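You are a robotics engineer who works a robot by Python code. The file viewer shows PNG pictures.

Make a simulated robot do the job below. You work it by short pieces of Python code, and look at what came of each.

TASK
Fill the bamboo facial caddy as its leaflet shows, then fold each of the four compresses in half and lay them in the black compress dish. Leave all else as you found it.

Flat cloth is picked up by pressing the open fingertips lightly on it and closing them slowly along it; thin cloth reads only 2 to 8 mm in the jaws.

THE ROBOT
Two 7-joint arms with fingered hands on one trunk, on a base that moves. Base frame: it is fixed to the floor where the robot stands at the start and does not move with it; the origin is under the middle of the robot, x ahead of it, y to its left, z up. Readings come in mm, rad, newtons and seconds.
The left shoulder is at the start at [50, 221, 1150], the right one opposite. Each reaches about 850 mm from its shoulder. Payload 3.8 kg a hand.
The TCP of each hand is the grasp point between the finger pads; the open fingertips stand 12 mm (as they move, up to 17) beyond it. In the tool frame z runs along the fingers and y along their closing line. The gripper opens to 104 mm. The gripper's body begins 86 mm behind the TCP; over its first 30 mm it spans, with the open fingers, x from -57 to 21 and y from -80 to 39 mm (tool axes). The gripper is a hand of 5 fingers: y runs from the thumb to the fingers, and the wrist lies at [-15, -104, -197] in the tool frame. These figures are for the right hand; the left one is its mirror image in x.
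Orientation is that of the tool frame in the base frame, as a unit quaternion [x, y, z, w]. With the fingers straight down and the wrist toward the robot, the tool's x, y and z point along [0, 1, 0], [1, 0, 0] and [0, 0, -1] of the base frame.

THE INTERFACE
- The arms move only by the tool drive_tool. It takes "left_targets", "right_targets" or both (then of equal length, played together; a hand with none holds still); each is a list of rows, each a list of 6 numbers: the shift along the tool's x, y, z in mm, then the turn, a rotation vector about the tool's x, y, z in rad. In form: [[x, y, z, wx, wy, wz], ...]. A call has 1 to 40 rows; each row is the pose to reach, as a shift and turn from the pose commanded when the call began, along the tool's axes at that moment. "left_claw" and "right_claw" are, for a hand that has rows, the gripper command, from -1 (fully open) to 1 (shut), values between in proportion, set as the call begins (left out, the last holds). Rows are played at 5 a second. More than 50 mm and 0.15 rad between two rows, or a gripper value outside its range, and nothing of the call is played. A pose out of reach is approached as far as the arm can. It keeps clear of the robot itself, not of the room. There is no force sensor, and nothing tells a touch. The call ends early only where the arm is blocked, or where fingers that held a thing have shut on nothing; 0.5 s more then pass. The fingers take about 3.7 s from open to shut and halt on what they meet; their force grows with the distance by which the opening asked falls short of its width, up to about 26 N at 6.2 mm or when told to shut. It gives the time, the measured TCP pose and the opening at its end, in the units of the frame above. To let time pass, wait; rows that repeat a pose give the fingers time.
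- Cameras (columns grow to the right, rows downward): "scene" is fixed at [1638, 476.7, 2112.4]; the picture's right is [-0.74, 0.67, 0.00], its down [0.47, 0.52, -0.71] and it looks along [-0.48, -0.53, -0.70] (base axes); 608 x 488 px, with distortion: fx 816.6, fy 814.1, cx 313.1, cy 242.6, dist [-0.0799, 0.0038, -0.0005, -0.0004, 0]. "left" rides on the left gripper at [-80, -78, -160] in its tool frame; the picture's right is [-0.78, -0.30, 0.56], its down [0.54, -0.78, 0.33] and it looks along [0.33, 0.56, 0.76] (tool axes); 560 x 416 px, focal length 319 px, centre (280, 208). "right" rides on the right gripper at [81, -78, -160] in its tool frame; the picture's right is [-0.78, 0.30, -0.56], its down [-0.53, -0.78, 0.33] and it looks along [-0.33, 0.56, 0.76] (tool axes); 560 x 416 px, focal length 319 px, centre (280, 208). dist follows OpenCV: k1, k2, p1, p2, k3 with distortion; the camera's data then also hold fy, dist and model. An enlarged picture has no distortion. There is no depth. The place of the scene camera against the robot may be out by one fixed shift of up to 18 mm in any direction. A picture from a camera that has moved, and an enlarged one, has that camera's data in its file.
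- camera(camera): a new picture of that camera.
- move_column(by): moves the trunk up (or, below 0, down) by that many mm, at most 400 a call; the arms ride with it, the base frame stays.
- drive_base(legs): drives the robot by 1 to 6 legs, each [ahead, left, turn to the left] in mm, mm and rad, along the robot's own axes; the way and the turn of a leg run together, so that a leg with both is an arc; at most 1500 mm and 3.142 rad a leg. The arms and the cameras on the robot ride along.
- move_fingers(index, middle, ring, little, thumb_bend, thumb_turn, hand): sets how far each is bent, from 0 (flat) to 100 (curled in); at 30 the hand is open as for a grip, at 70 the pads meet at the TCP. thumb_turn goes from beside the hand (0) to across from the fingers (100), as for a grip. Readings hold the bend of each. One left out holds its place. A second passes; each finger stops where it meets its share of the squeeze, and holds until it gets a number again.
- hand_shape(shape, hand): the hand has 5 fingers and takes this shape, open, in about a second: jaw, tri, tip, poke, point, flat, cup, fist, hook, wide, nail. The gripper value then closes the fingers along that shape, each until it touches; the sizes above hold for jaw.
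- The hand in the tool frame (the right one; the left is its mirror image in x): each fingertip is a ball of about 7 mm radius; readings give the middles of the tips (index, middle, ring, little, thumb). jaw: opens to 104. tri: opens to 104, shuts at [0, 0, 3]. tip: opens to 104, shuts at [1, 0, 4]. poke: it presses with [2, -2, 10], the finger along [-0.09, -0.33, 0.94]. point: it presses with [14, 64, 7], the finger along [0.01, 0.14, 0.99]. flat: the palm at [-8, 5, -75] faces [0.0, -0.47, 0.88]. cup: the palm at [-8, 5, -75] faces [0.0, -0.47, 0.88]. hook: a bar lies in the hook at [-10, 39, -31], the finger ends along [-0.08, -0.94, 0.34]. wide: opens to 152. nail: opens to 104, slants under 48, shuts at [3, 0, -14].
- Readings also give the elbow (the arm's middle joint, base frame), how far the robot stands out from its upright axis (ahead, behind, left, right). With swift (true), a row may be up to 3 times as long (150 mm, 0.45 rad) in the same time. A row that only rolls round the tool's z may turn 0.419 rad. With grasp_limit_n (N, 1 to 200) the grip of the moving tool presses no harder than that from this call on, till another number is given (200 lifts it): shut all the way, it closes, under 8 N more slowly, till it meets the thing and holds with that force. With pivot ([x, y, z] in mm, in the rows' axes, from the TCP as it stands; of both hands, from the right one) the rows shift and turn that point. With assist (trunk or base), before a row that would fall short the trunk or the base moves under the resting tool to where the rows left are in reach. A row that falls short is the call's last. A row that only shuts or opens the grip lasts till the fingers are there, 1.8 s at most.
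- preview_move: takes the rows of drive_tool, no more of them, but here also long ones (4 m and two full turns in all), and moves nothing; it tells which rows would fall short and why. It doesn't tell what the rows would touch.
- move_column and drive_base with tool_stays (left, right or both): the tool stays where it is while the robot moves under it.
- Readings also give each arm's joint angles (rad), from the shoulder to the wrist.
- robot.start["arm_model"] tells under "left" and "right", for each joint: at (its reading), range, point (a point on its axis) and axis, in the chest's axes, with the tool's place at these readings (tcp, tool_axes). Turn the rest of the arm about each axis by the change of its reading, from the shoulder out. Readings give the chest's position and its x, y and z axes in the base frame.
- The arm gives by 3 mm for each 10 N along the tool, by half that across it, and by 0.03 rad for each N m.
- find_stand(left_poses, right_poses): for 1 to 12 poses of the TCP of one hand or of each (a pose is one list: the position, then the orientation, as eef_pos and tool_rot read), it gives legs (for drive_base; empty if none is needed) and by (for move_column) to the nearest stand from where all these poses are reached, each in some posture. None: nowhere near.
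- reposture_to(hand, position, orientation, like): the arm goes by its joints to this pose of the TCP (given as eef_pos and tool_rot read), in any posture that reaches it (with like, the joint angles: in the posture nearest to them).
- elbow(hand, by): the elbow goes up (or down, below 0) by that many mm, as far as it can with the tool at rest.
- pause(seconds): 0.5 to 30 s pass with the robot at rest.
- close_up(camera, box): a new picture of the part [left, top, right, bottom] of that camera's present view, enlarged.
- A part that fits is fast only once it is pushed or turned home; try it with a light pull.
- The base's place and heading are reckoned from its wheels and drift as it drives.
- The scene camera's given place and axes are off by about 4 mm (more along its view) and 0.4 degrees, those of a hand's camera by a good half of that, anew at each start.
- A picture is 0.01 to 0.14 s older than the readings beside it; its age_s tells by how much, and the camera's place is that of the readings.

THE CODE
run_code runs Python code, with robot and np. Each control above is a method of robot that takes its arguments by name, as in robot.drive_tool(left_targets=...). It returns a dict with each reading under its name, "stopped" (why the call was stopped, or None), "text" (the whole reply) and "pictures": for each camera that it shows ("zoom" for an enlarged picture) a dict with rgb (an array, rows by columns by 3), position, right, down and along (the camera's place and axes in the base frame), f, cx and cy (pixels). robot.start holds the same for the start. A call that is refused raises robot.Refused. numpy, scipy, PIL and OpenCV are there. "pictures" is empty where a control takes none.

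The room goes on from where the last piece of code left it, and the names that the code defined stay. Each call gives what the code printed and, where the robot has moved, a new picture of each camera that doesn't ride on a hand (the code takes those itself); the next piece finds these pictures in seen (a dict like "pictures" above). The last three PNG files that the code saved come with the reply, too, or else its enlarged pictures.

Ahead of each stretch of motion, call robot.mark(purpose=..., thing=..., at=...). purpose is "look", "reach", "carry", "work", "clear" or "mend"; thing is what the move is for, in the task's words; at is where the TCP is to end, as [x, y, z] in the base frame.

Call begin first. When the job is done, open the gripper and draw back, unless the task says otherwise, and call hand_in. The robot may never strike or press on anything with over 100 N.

Request:
begin()

```text
The code runs in /workdir/runs/start0.
time_s: 0.0
left_eef_pos: [500.5, 2.7, 960.4]
left_tool_rot: [0.706, 0.708, 0.003, 0.002]
left_grip_width: 103.7
left_shape: jaw
left_bend: [30.0, 30.0, 30.0, 30.0, 30.0, 97.0]
left_fingertips: [[-5.4, 57.5, 2.6], [11.0, 59.3, 3.5], [28.7, 60.3, -0.2], [43.4, 56.3, -18.6], [0.0, -58.7, 1.6]]
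left_joint angles: [1.361, 0.449, -1.204, 1.939, 0.695, -1.71, 1.253]
left_elbow: [311.9, 323.0, 1066.0]
right_eef_pos: [355.6, -475.3, 1034.6]
right_tool_rot: [0.705, 0.71, 0.003, -0.002]
right_grip_width: 103.7
right_shape: jaw
right_bend: [30.0, 30.0, 30.0, 30.0, 30.0, 97.0]
right_fingertips: [[5.7, 58.0, 3.3], [-11.6, 58.9, 3.4], [-27.8, 59.8, -0.6], [-43.4, 56.9, -18.7], [0.0, -59.4, 1.9]]
right_joint angles: [1.021, 2.286, -0.929, 2.152, 2.014, -0.761, -0.045]
right_elbow: [-73.0, -457.0, 1273.9]
trunk travel left (down, up): [-228.0, 229.0]
robot x, y, heading: [0.7, -1.4, 0.001]
stands out: [570.0, 320.0, 380.0, 540.0]
chest position: [10.3, 0.0, 1155.0]
chest axes: [[0.9905, 0.0, -0.1379], [0.0, 1.0, 0.0001], [0.1379, -0.0001, 0.9905]]
at 0 s; pictures: scene
```

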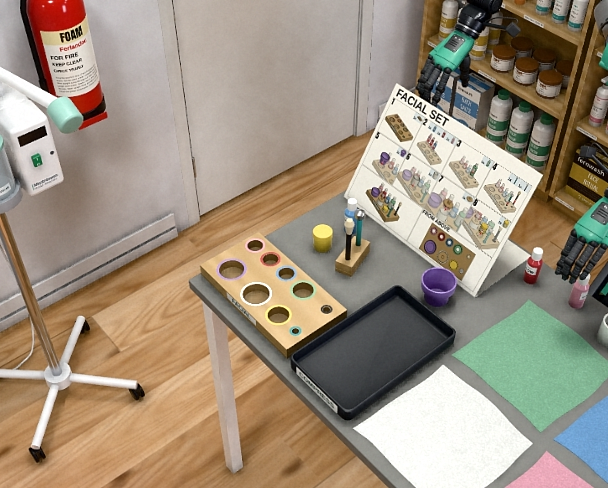

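```python
from PIL import Image
import numpy as np
print(robot.start.keys())
def save(p,name,scale=1):
    im=Image.fromarray(np.asarray(p['rgb']).astype(np.uint8))
    if scale!=1: im=im.resize((int(im.width*scale),int(im.height*scale)),Image.LANCZOS)
    im.save(name)
z=robot.close_up(camera='scene',box=[340,75,550,300])
print(z['text'])
save(z['pictures']['zoom'],'leaf.png')
l=robot.camera(camera='left'); r=robot.camera(camera='right')
save(l['pictures']['left'],'l.png',1.5); save(r['pictures']['right'],'r.png',1.5)
print({k:v for k,v in l['pictures']['left'].items() if k!='rgb'})
print({k:v for k,v in robot.start['pictures']['scene'].items() if k!='rgb'})
print(robot.start['arm_model'])
```

```text
dict_keys(['stopped', 'text', 'time_s', 'left_eef_pos', 'left_tool_rot', 'left_grip_width', 'left_shape', 'left_bend', 'left_fingertips', 'left_joint angles', 'left_elbow', 'right_eef_pos', 'right_tool_rot', 'right_grip_width', 'right_shape', 'right_bend', 'right_fingertips', 'right_joint angles', 'right_elbow', 'trunk travel left (down, up)', 'robot x, y, heading', 'stands out', 'chest position', 'chest axes', 'pictures', 'arm_model'])
2.14 times; it has an f, cx and cy of its own
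{'position': array([ 421.5,  -77.8, 1118.5]), 'right': array([-0.2888, -0.7758, -0.5611]), 'down': array([-0.7752,  0.5333, -0.3385]), 'along': array([ 0.5619,  0.3372, -0.7553]), 'f': 318.9, 'cx': 280.0, 'cy': 208.0, 'age_s': 0.03}
{'position': array([1638. ,  476.7, 2112.4]), 'right': array([-0.7423,  0.6701,  0.    ]), 'down': array([ 0.471 ,  0.5218, -0.7112]), 'along': array([-0.4766, -0.528 , -0.703 ]), 'f': 816.6, 'cx': 313.1, 'cy': 242.6, 'fy': 814.1, 'dist': array([-0.0799,  0.0038, -0.0005, -0.0004,  0.    ]), 'model': 'radial', 'age_s': 0.035}
{'left': {'at': [1.36171, 0.4482, -1.20393, 1.93889, 0.69447, -1.70972, 1.25367], 'range': [[-1.15192, 2.96706], [-0.40143, 2.56563], [-2.56563, 2.56563], [0.03491, 2.51327], [-2.86234, 2.86234], [-2.00713, 2.00713], [-3.00197, 3.00197]], 'point': [[39.8, 152.2, 0.2], [39.8, 221.2, 0.2], [117.0, 259.2, -16.2], [311.1, 322.9, -46.5], [353.2, 227.1, -15.6], [380.3, 17.3, 55.0], [419.4, 17.4, 16.4]], 'axis': [[0.0, -1.0, 0.0001], [0.2074, 0.0001, 0.9783], [-0.8817, -0.4333, 0.1869], [-0.0415, -0.3234, -0.9454], [-0.1214, 0.9408, -0.3165], [-0.6666, -0.3135, -0.6763], [-0.7116, -0.0026, 0.7026]], 'slides': [False, False, False, False, False, False, False], 'tcp': [512.3, 2.8, -125.0], 'tool_axes': [[-0.003, 1.0, 0.0006], [0.9894, 0.0029, 0.1455], [0.1455, 0.001, -0.9894]]}, 'right': {'at': [1.02049, 2.28708, -0.92852, 2.15286, 2.01394, -0.76184, -0.04573], 'range': [[-1.15192, 2.96706], [-0.40143, 2.56563], [-2.56563, 2.56563], [0.03491, 2.51327], [-2.86234, 2.86234], [-2.00713, 2.00713], [-3.00197, 3.00197]], 'point': [[39.8, -152.0, 0.2], [39.8, -221.0, 0.3], [-9.3, -287.1, 30.3], [-99.2, -456.8, 106.3], [5.3, -486.6, 115.2], [228.2, -492.0, 109.4], [267.0, -491.5, 70.4]], 'axis': [[0.0, -1.0, 0.0001], [-0.5228, -0.0001, -0.8524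], [-0.5597, -0.7543, 0.3433], [0.0336, 0.3933, 0.9188], [0.9994, -0.0245, -0.026], [-0.0255, -0.9989, -0.0381], [0.7059, 0.009, -0.7083]], 'slides': [False, False, False, False, False, False, False], 'tcp': [358.7, -475.1, -71.5], 'tool_axes': [[-0.007, 1.0, 0.0058], [0.9905, 0.0061, 0.1375], [0.1375, 0.0067, -0.9905]]}}
at 0 s; pictures: leaf.png, l.png, r.png
```

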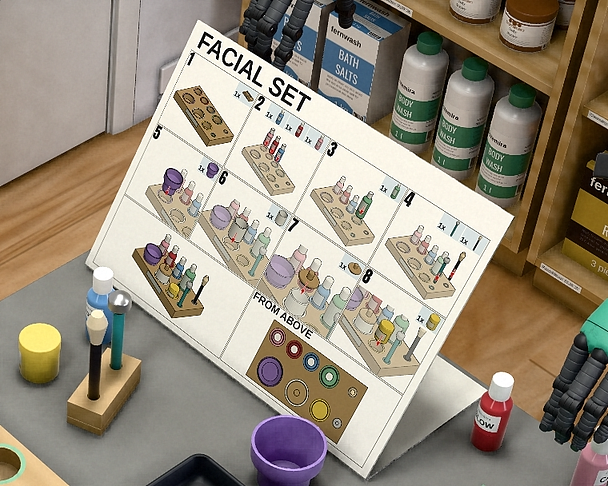

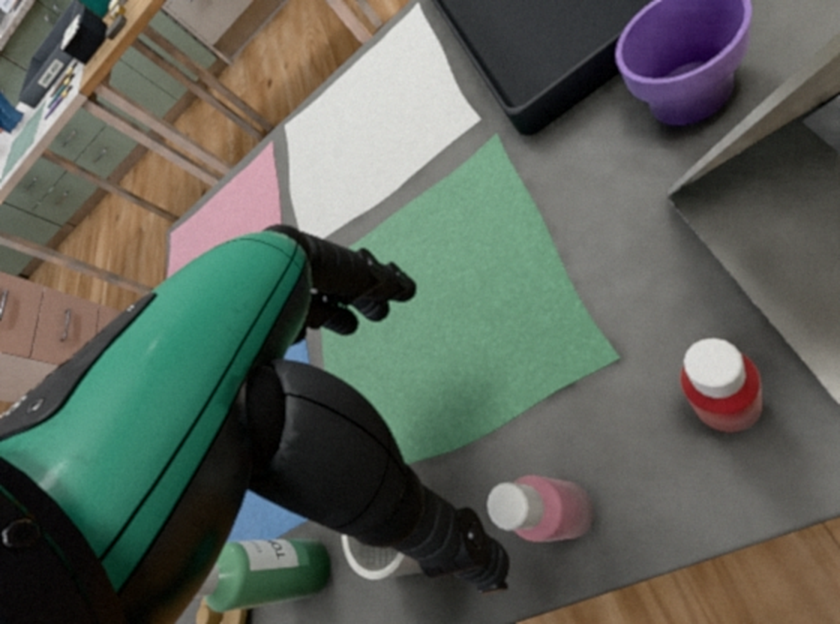

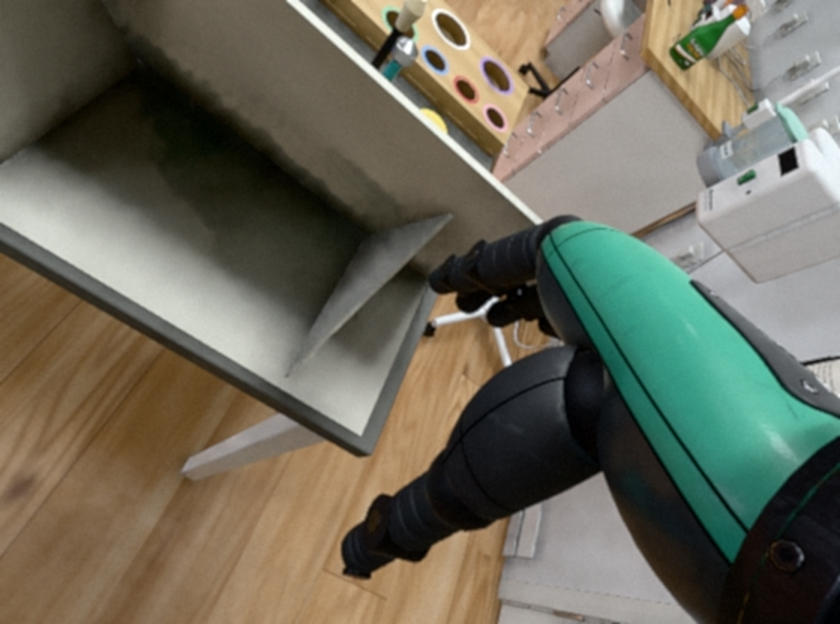

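```python
def zoom(cam,box,name=None,scale=1):
    z=robot.close_up(camera=cam,box=[int(b) for b in box])
    p=z['pictures']['zoom']
    if name: save(p,name,scale)
    return p
zoom('scene',[378,92,478,178],'a.png',1.7)
zoom('scene',[440,128,540,222],'b.png',1.7)
zoom('scene',[355,140,455,232],'c.png',1.7)
```

```text
at 0 s; pictures: a.png, b.png, c.png
```

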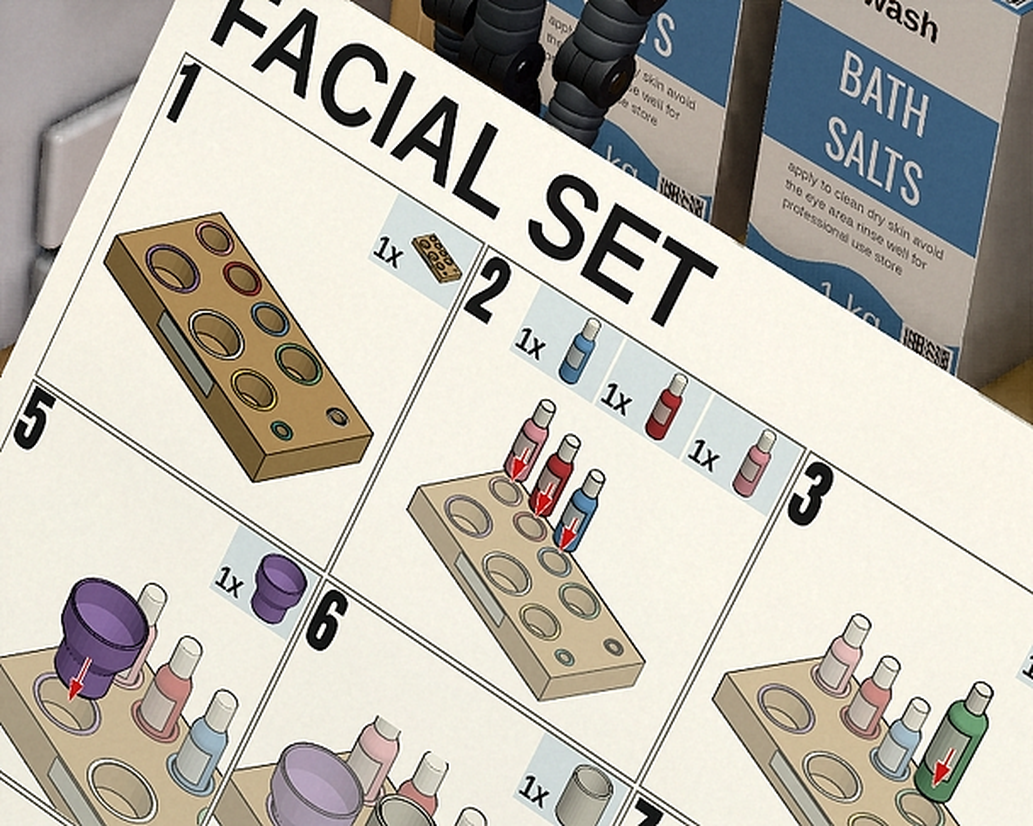

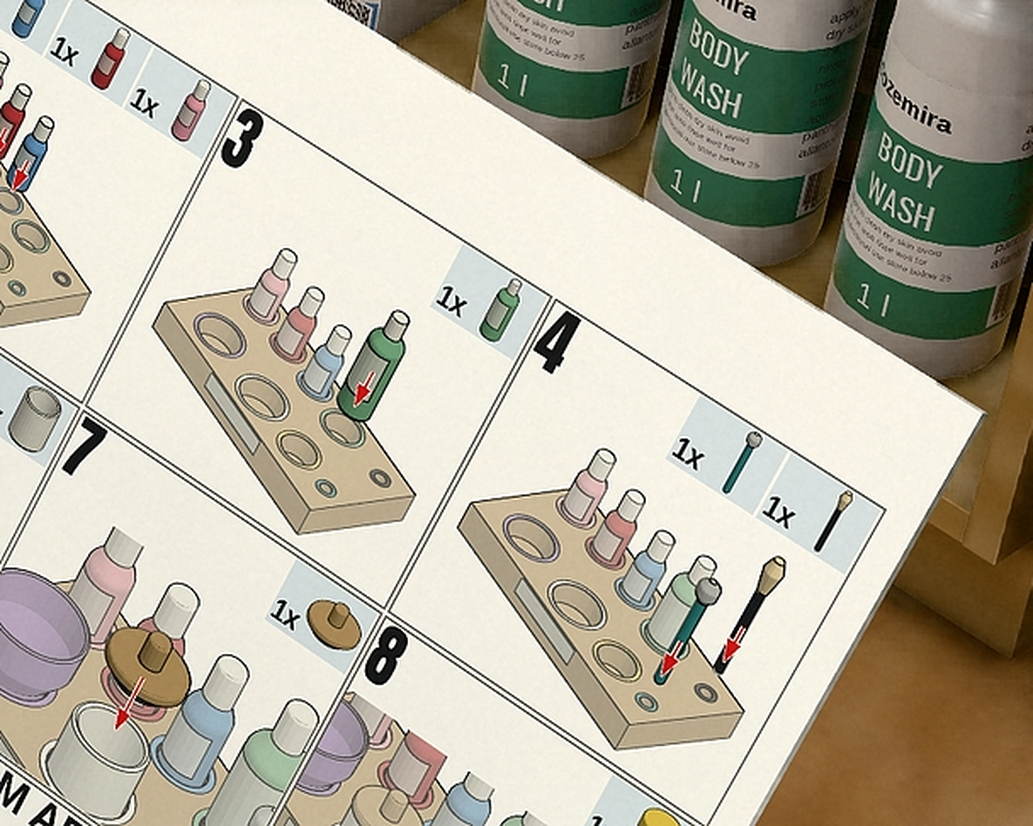

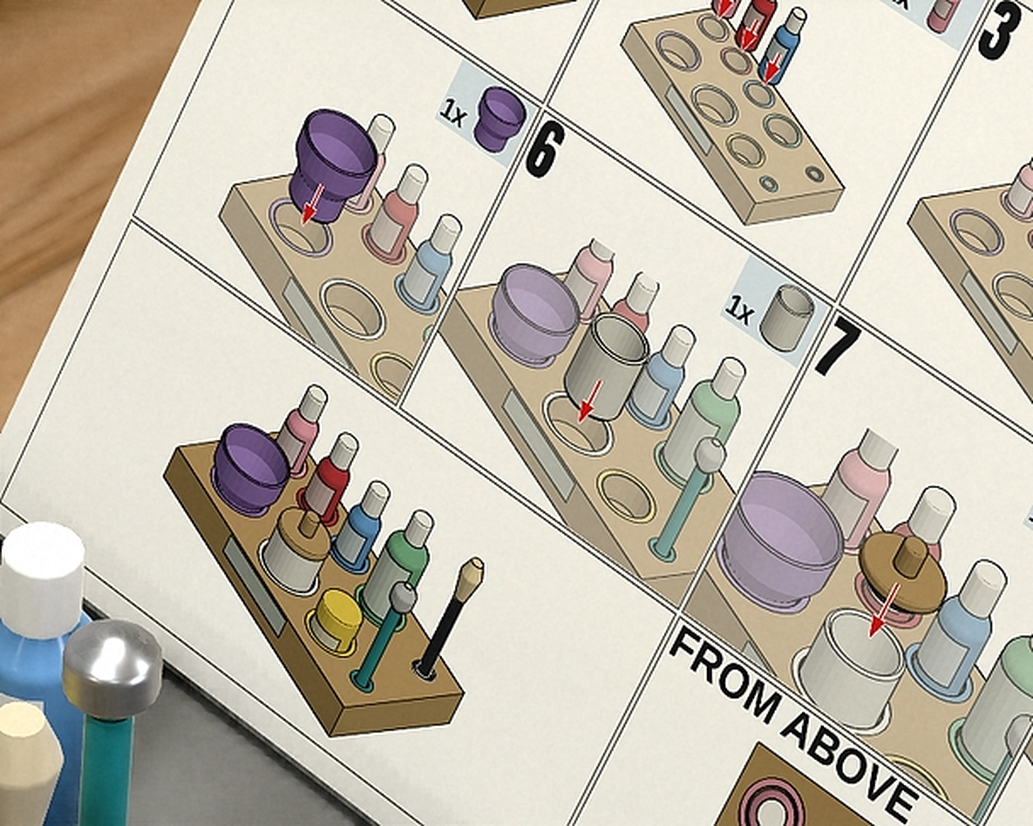

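```python
zoom('scene',[420,170,520,256],'a.png',1.7)
zoom('scene',[405,205,505,292],'b.png',1.7)
zoom('scene',[190,190,390,370],'c.png',1.7)
```

```text
at 0 s; pictures: a.png, b.png, c.png
```

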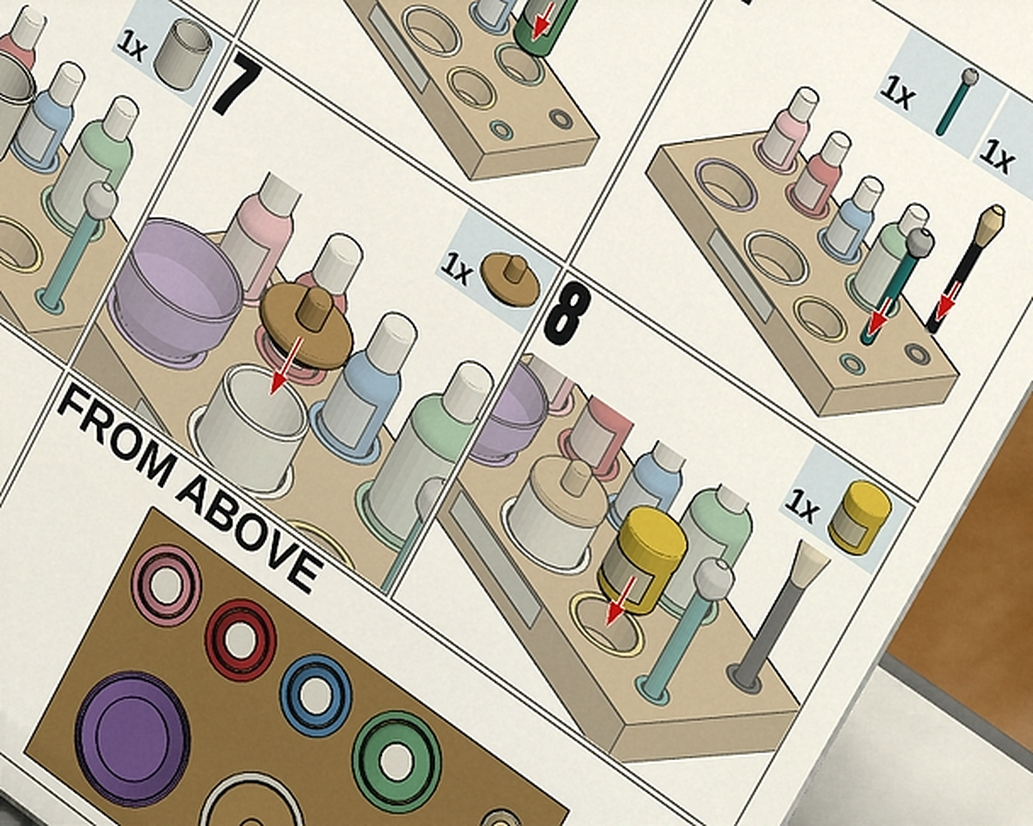

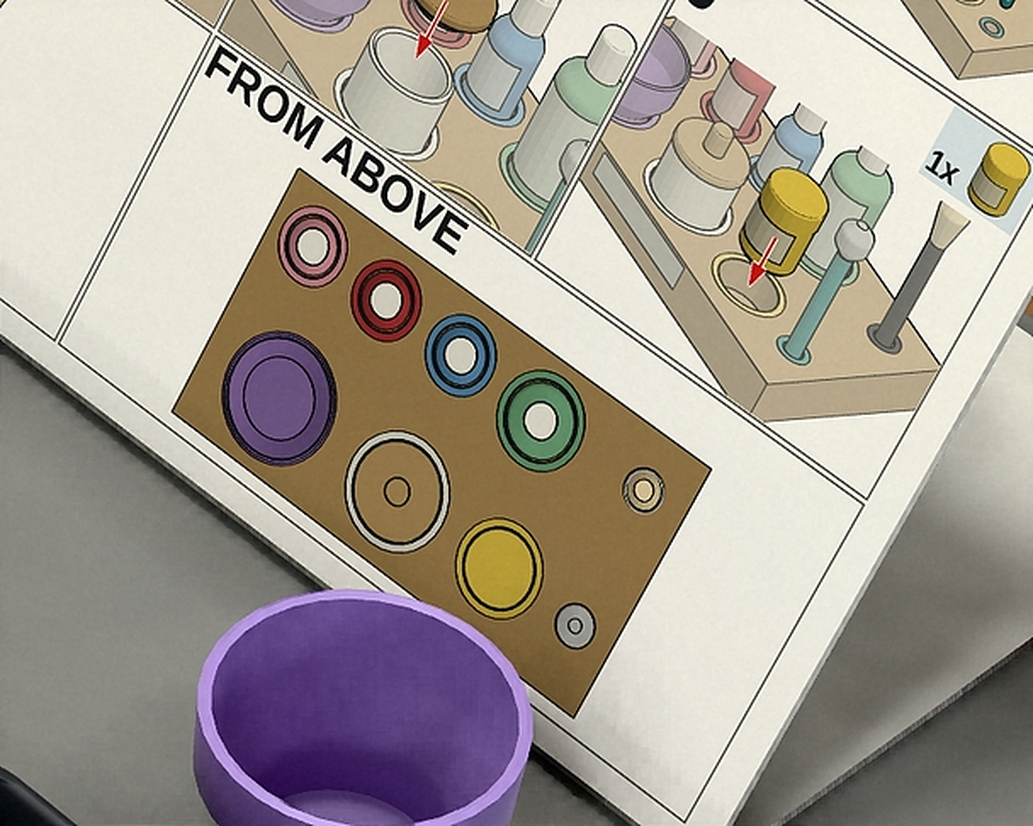

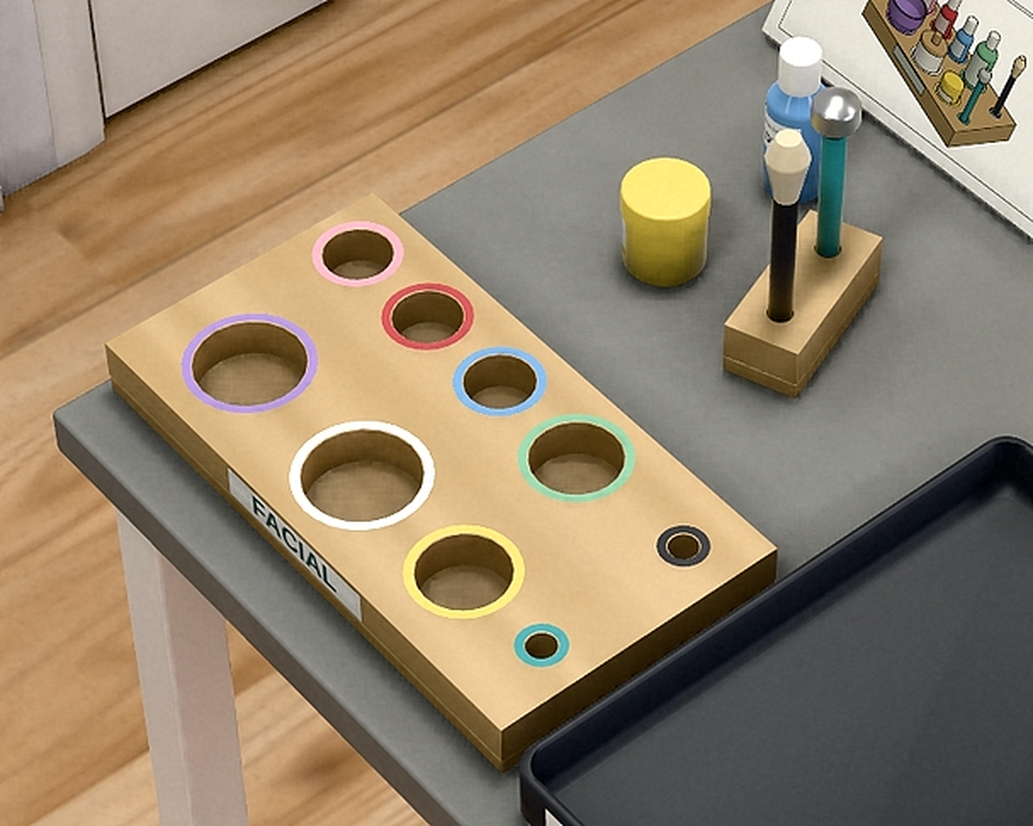

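```python
P={}
P['s_r']=zoom('scene',[488,220,608,345],'a.png',1.7)
P['l_b']=zoom('left',[100,270,420,416],'b.png',1.7)
P['l_t']=zoom('left',[260,0,560,300],'c.png',1.7)
for k in P: print(k,{a:b for a,b in P[k].items() if a!='rgb'},P[k]['rgb'].shape)
```

```text
s_r {'position': array([1638. ,  476.7, 2112.4]), 'right': array([-0.7423,  0.6701,  0.    ]), 'down': array([ 0.471 ,  0.5218, -0.7112]), 'along': array([-0.4766, -0.528 , -0.703 ]), 'f': 3127.7, 'cx': -604.3, 'cy': 87.7, 'age_s': 0.035} (486, 608, 3)
l_b {'position': array([ 421.5,  -77.8, 1118.5]), 'right': array([-0.2888, -0.7758, -0.5611]), 'down': array([-0.7752,  0.5333, -0.3385]), 'along': array([ 0.5619,  0.3372, -0.7553]), 'f': 558.1, 'cx': 315.0, 'cy': 52.0, 'age_s': 0.03} (416, 560, 3)
l_t {'position': array([ 421.5,  -77.8, 1118.5]), 'right': array([-0.2888, -0.7758, -0.5611]), 'down': array([-0.7752,  0.5333, -0.3385]), 'along': array([ 0.5619,  0.3372, -0.7553]), 'f': 442.2, 'cx': 171.7, 'cy': 288.4, 'age_s': 0.03} (416, 560, 3)
at 0 s; pictures: a.png, b.png, c.png
```

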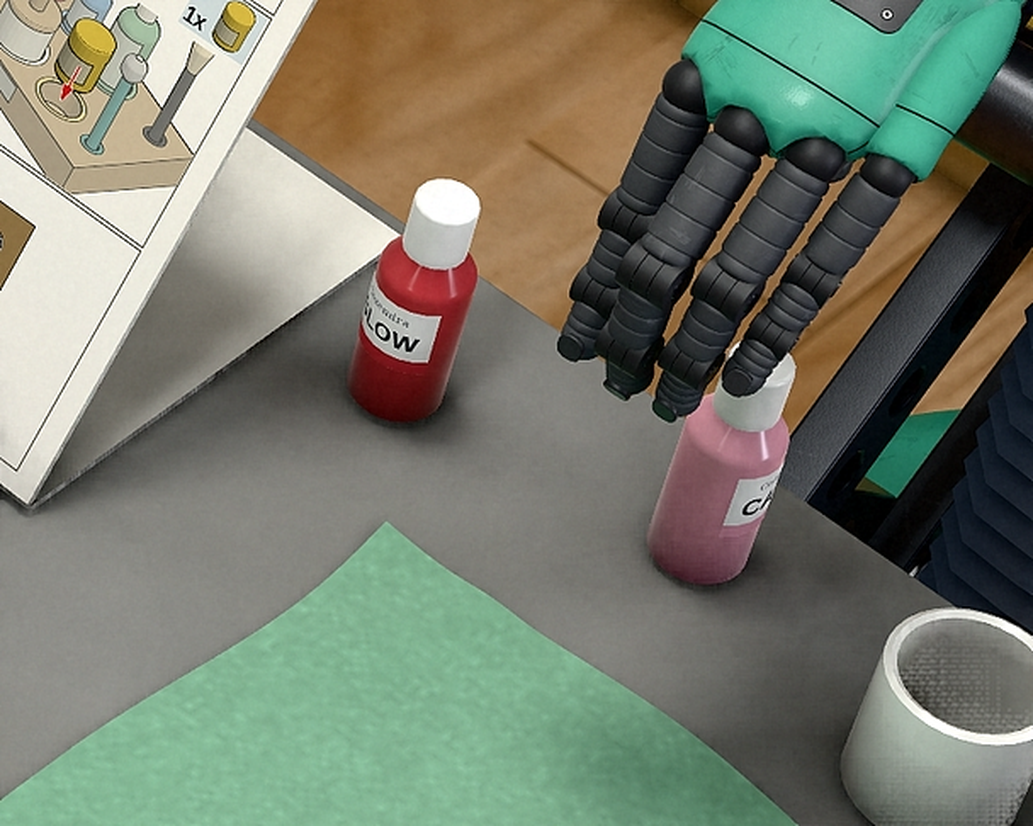

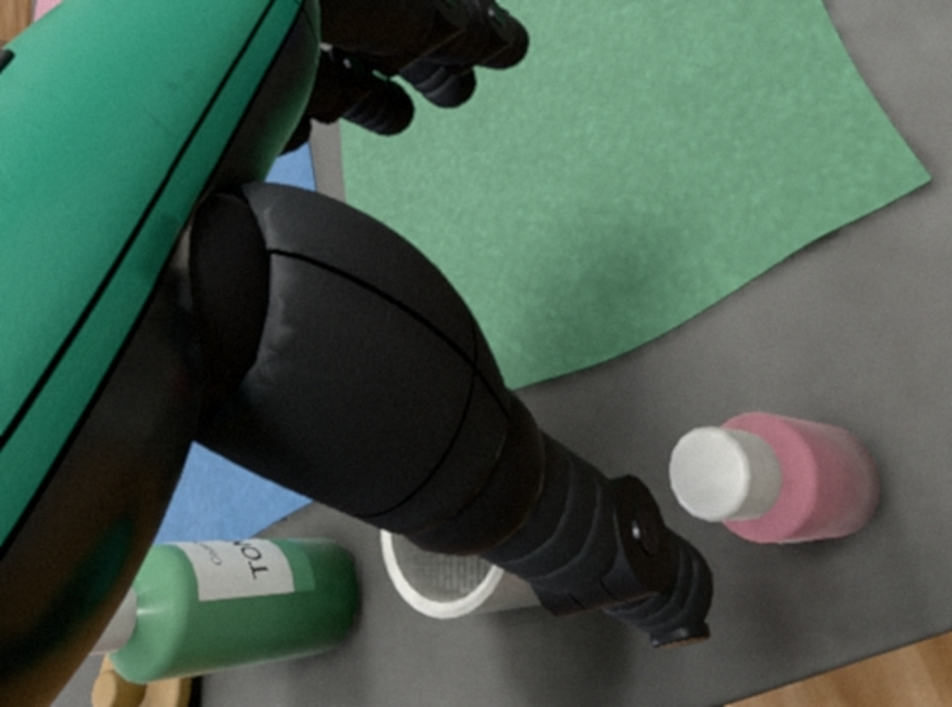

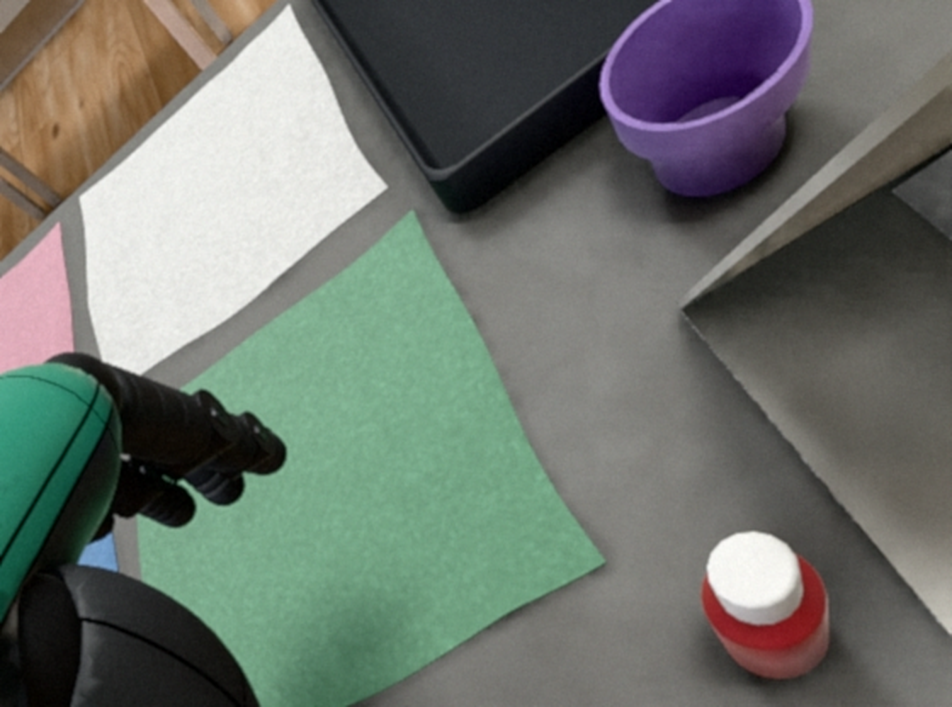

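```python
import cv2
from scipy.spatial.transform import Rotation as Rot
np.set_printoptions(precision=1,suppress=True,linewidth=160)
def ray(p,u,v,s=1):
    # u,v in a picture saved at scale s
    u=(u+0.5)/s-0.5; v=(v+0.5)/s-0.5
    if 'dist' in p and p.get('dist') is not None:
        K=np.array([[p['f'],0,p['cx']],[0,p.get('fy',p['f']),p['cy']],[0,0,1]])
        x,y=cv2.undistortPoints(np.array([[[u,v]]],float),K,np.array(p['dist'],float))[0,0]
    else:
        x=(u-p['cx'])/p['f']; y=(v-p['cy'])/p.get('fy',p['f'])
    d=x*np.array(p['right'])+y*np.array(p['down'])+np.array(p['along'])
    return np.array(p['position'],float),d/np.linalg.norm(d)
def onz(p,u,v,z,s=1):
    o,d=ray(p,u,v,s); return o+d*(z-o[2])/d[2]
def tri(*rays):
    A=np.zeros((3,3));b=np.zeros(3)
    for o,d in rays:
        M=np.eye(3)-np.outer(d,d);A+=M;b+=M@o
    x=np.linalg.solve(A,b)
    return x,[round(float(np.linalg.norm(np.cross(x-o,d))),1) for o,d in rays]
def proj(p,X,s=1):
    X=np.atleast_2d(np.array(X,float))-np.array(p['position'])
    x=X@np.array(p['right']);y=X@np.array(p['down']);z=X@np.array(p['along'])
    x=x/z;y=y/z
    if 'dist' in p and p.get('dist') is not None:
        k1,k2,p1,p2,k3=p['dist'];r2=x*x+y*y;k=1+k1*r2+k2*r2*r2
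        x,y=x*k+2*p1*x*y+p2*(r2+2*x*x),y*k+p1*(r2+2*y*y)+2*p2*x*y
    return (np.stack([p['f']*x+p['cx'],p.get('fy',p['f'])*y+p['cy']],1)+0.5)*s-0.5
S0=robot.start['pictures']['scene']; L0=l['pictures']['left']; R0=r['pictures']['right']
print('green corner',tri(ray(P['s_r'],387,521,1.7),ray(P['l_t'],605,562,1.7)))
print('red cap',tri(ray(P['s_r'],447,203,1.7),ray(P['l_t'],752,570,1.7)))
print('green corner2',tri(ray(S0,453,355),ray(P['l_t'],413,210,1.7)))
print('white c',tri(ray(S0,443,365),ray(P['l_t'],387,186,1.7)))
print('white c2',tri(ray(S0,353,428),ray(P['l_t'],289,5,1.7)))
print('leaf c',tri(ray(P['s_r'],30,510,1.7),ray(P['l_t'],682,308,1.7)))
P['s_c']=zoom('scene',[190,190,390,370])
P['r_c']=zoom('right',[200,0,400,150],'a.png',1.7)
P['s_d']=zoom('scene',[280,255,480,435],'b.png',1.7)
P['s_e']=zoom('scene',[340,290,608,488],'c.png',1.7)
```

```text
green corner (array([532. , -60.9, 814.9]), [2.7, 2.7])
red cap (array([480.8, -95.9, 900.1]), [2.6, 2.6])
green corner2 (array([764.2, -73.4, 813. ]), [1.5, 1.5])
white c (array([796.7, -69.8, 811.8]), [2.5, 2.5])
white c2 (array([1030.2,  -83.1,  814.2]), [3.3, 3.3])
leaf c (array([ 613.3, -142.3,  812.3]), [2.7, 2.7])
at 0 s; pictures: a.png, b.png, c.png
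```

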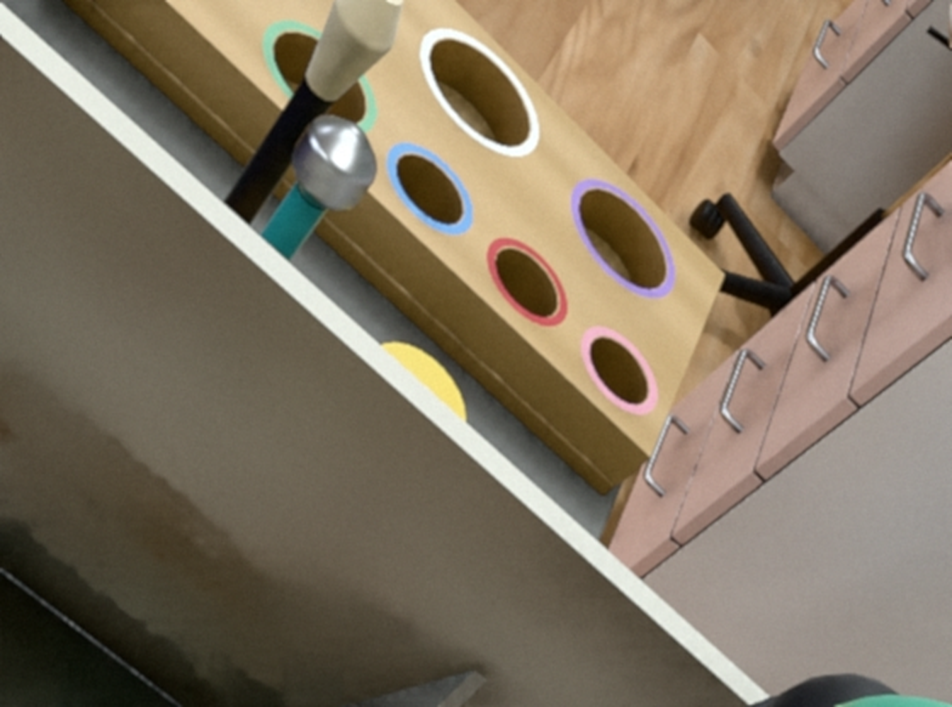

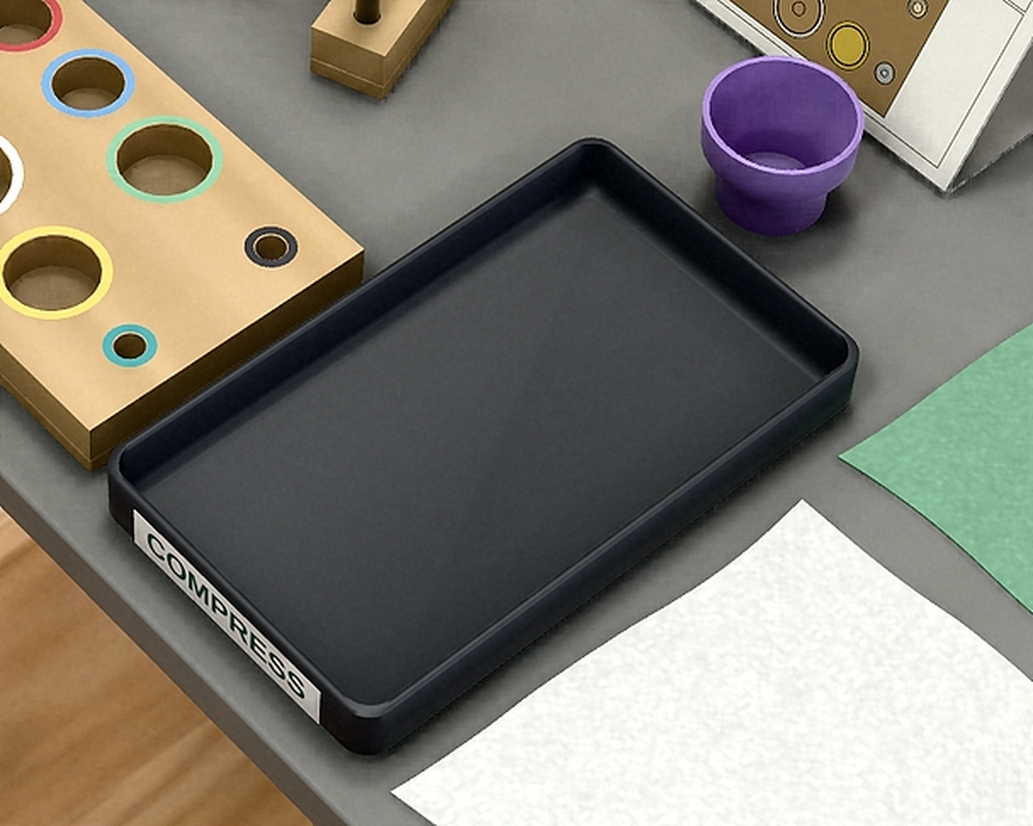

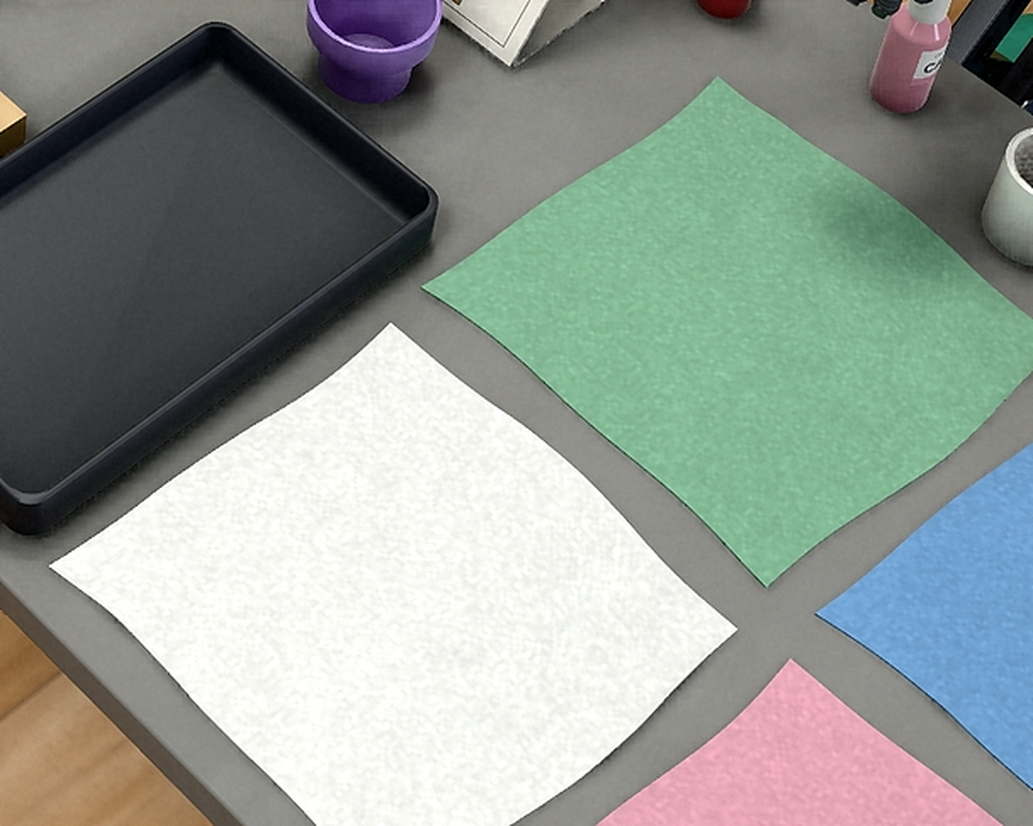

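```python
sc=P['s_c']; rc=P['r_c']
for n,a,b in [('pink',(358,253),(619,370)),('red',(428,316),(527,281)),('blue',(500,381),(429,188)),('purple',(250,363),(623,238)),('white',(362,475),(479,92)),('corner',(372,194),(649,455)),('corner2',(106,345),(724,272)),('roller',(836,108),(333,160))]:
    print(n,tri(ray(sc,*a,1.7),ray(rc,*b,1.7)))
ZT=813
for zc in (843,):
  for n,a in [('pink',(358,253)),('red',(428,316)),('blue',(500,381)),('green',(577,457)),('purple',(250,363)),('white',(362,475)),('yellow',(464,571)),('teal',(541,645)),('black',(684,545)),('c1',(372,194)),('c2',(106,345)),('c3',(501,731)),('c4',(777,548))]:
    print(n,onz(sc,*a,zc,1.7))
print('c3 bottom',onz(sc,503,770,ZT,1.7),'c2b',onz(sc,110,383,ZT,1.7))
print('table corner',onz(sc,53,411,ZT,1.7))
se=P['s_e']
for n,a in [('g1',(717,76)),('g2',(421,288)),('g3',(767,587)),('w1',(391,322)),('w2',(48,566)),('w3',(738,629)),('b',(815,613)),('p',(791,658))]:
    print(n,onz(se,*a,ZT+1,1.7))
sd=P['s_d']
for a in [(592,130),(868,350),(372,725),(100,462)]: print('dish',onz(sd,*a,ZT+28,1.7))
print('leaflet',onz(S0,345,196,ZT),onz(S0,475,297,ZT),onz(P['s_r'],398,233,ZT,1.7))
print('leaflet top',tri(ray(S0,396,84),ray(R0,545,222,1.5)))
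print('table',onz(R0,365,455,ZT,1.5),onz(R0,0,240,ZT,1.5),onz(L0,840,518,ZT,1.5),onz(L0,520,622,ZT,1.5))
print('toner',onz(P['l_b'],325,590,ZT,1.7),'pink',onz(P['l_b'],835,487,ZT,1.7),'lid',onz(P['l_b'],170,700,ZT+10,1.7), onz(P['l_b'],112,690,ZT+35,1.7))
print('pinkcap',onz(P['l_b'],708,472,900,1.7))
print('pink cloth',onz(L0,273,143,ZT,1.5),onz(L0,168,235,ZT,1.5))
```

```text
pink (array([ 879.5, -550.1,  844.6]), [4.0, 4.0])
red (array([ 881.3, -495.5,  844.7]), [3.7, 3.7])
blue (array([ 883.1, -440.9,  844.4]), [3.6, 3.6])
purple (array([ 963.1, -527.6,  844.8]), [3.7, 3.7])
white (array([ 968.1, -438.4,  844.6]), [3.6, 3.6])
corner (array([ 848. , -578. ,  843.6]), [4.1, 4.1])
corner2 (array([1006.4, -582.4,  845. ]), [3.3, 3.3])
roller (array([ 705.9, -403.1,  933.7]), [3.9, 3.9])
pink [ 877.7 -556.5  843. ]
red [ 879.8 -501.3  843. ]
blue [ 882.1 -446.3  843. ]
green [ 887.  -386.5  843. ]
purple [ 961.6 -533.6  843. ]
white [ 967.1 -443.9  843. ]
yellow [ 969.6 -369.2  843. ]
teal [ 971.9 -314.5  843. ]
black [ 886.6 -314.8  843. ]
c1 [ 846.6 -583.8  843. ]
c2 [1004.7 -588.4  843. ]
c3 [1015.7 -290.5  843. ]
c4 [ 856.9 -285.6  843. ]
c3 bottom [1014.2 -291.9  813. ] c2b [1003.3 -591.9  813. ]
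table corner [1034.3 -595.4  813. ]
g1 [532.9 -64.3 814. ]
g2 [768.2 -77.4 814. ]
g3 [781.  154.1 814. ]
w1 [796.5 -73.3 814. ]
w2 [1030.9  -87.4  814. ]
w3 [810.2 158.8 814. ]
b [775.6 178.2 814. ]
p [804.2 185.2 814. ]
dish [ 727.1 -268.1  841. ]
dish [731.8 -96.2 841. ]
dish [1027.3 -102.9  841. ]
dish [1022.3 -275.9  841. ]
leaflet [ 593.1 -566.5  813. ] [ 612.1 -145.8  813. ] [ 422.4 -142.3  813. ]
leaflet top (array([ 470.9, -520.4, 1075.5]), [25.4, 25.4])
table [ 398.1 -559.6  813. ] [ 408.8 -256.5  813. ] [ 416.  -102.8  813. ] [421.4  68.  813. ]
toner [503.2 220.9 813. ] pink [462.9  12.2 813. ] lid [489.4 304.7 823. ] [496.6 306.5 848. ]
pinkcap [464.7  12.7 900. ]
pink cloth [1032.1  177.9  813. ] [1055.1  420.5  813. ]
at 0 s; pictures: none, as the robot has not moved
```

```python
def Rdown(yaw=0,tilt=0,roll=0):
    # fingers down, wrist toward robot; yaw about base z (deg), tilt: fingers point forward (deg)
    R=np.array([[0,1,0],[1,0,0],[0,0,-1]],float).T
    return Rot.from_euler('z',yaw,degrees=True).as_matrix()@Rot.from_euler('y',-tilt,degrees=True).as_matrix()@Rot.from_euler('x',roll,degrees=True).as_matrix()@R
def pose(p,R): return [float(a) for a in p]+[float(a) for a in Rot.from_matrix(R).as_quat()]
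for name,kw in [('R pink hole',dict(right_poses=[pose([880,-552,915],Rdown())])),
                ('R teal hole',dict(right_poses=[pose([972,-310,930],Rdown())])),
                ('R purple hole',dict(right_poses=[pose([963,-528,880],Rdown())])),
                ('R purple hole tilt',dict(right_poses=[pose([963,-528,880],Rdown(0,30))])),
                ('L purple hole',dict(left_poses=[pose([963,-528,880],Rdown(-45))])),
                ('R white cloth',dict(right_poses=[pose([1010,-60,822],Rdown())])),
                ('L lid',dict(left_poses=[pose([492,305,840],Rdown())])),
                ]:
    try:
        a=robot.find_stand(**kw); print(name,a['text'])
    except Exception as e: print(name,'ERR',e)
print(a.keys())
print([m for m in dir(robot) if not m.startswith('_')])
```

```text
R pink hole legs: [[225.0, -225.0, 0.0]]
by: -100.0
R teal hole legs: [[225.0, 0.0, 0.0], [0.0, 0.0, 0.524]]
by: -100.0
R purple hole legs: [[225.0, -225.0, 0.0], [0.0, 0.0, 0.262]]
by: -100.0
R purple hole tilt legs: [[225.0, -150.0, 0.0]]
by: -100.0
L purple hole legs: [[225.0, -225.0, 0.0], [0.0, 0.0, -1.047]]
by: -100.0
R white cloth legs: [[225.0, 0.0, 0.0], [0.0, 0.0, 0.524]]
by: -100.0
L lid legs: []
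by: 0.0
dict_keys(['stopped', 'text', 'legs', 'by', 'pictures'])
['Refused', 'start']
at 0 s; pictures: scene
```

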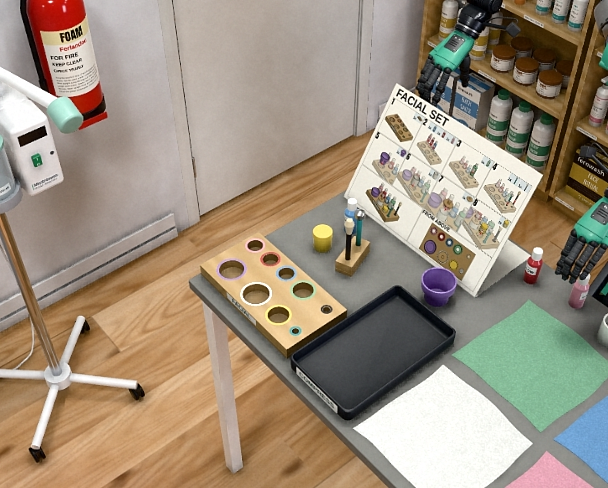

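```python
P['s_h']=zoom('scene',[380,0,530,120],'a.png',1.7)
P['s_k']=zoom('scene',[488,0,608,330],'b.png',1.7)
P['r_f']=zoom('right',[0,0,400,330],'c.png',1.7)
for name,kw in [('far1',dict(right_poses=[pose([1050,-221,900],Rdown())])),
                ('far2',dict(right_poses=[pose([1100,-221,900],Rdown())])),
                ('far3',dict(right_poses=[pose([1150,-221,900],Rdown())])),
                ('two',dict(right_poses=[pose([1010,-60,822],Rdown())],left_poses=[pose([1010,150,822],Rdown())])),
                ('all',dict(right_poses=[pose([480,-96,900],Rdown()),pose([880,-495,915],Rdown())])),
                ('all2',dict(right_poses=[pose([463,12,900],Rdown()),pose([880,-552,915],Rdown())])),
                ('all3',dict(right_poses=[pose([503,221,930],Rdown(45)),pose([887,-382,945],Rdown())])),
                ]:
    try:
        a=robot.find_stand(**kw); print(name,a['text'].replace('\n',' '))
    except Exception as e: print(name,'ERR',e)
```

```text
far1 legs: [[225.0, -150.0, 0.0], [0.0, 0.0, 1.047]] by: -100.0
far2 legs: [[225.0, -150.0, 0.0], [0.0, 0.0, 1.047]] by: -100.0
far3 legs: [[1200.0, 0.0, 0.0]] by: -100.0
two legs: [[1200.0, 0.0, 0.0]] by: -100.0
all legs: [[150.0, -225.0, 0.0], [0.0, 0.0, 0.524]] by: 0.0
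all2 legs: [[150.0, -225.0, 0.0], [0.0, 0.0, 0.524]] by: 0.0
all3 legs: [[225.0, -150.0, 0.0], [0.0, 0.0, 0.262]] by: -100.0
at 0 s; pictures: scene, a.png, b.png, c.png
```

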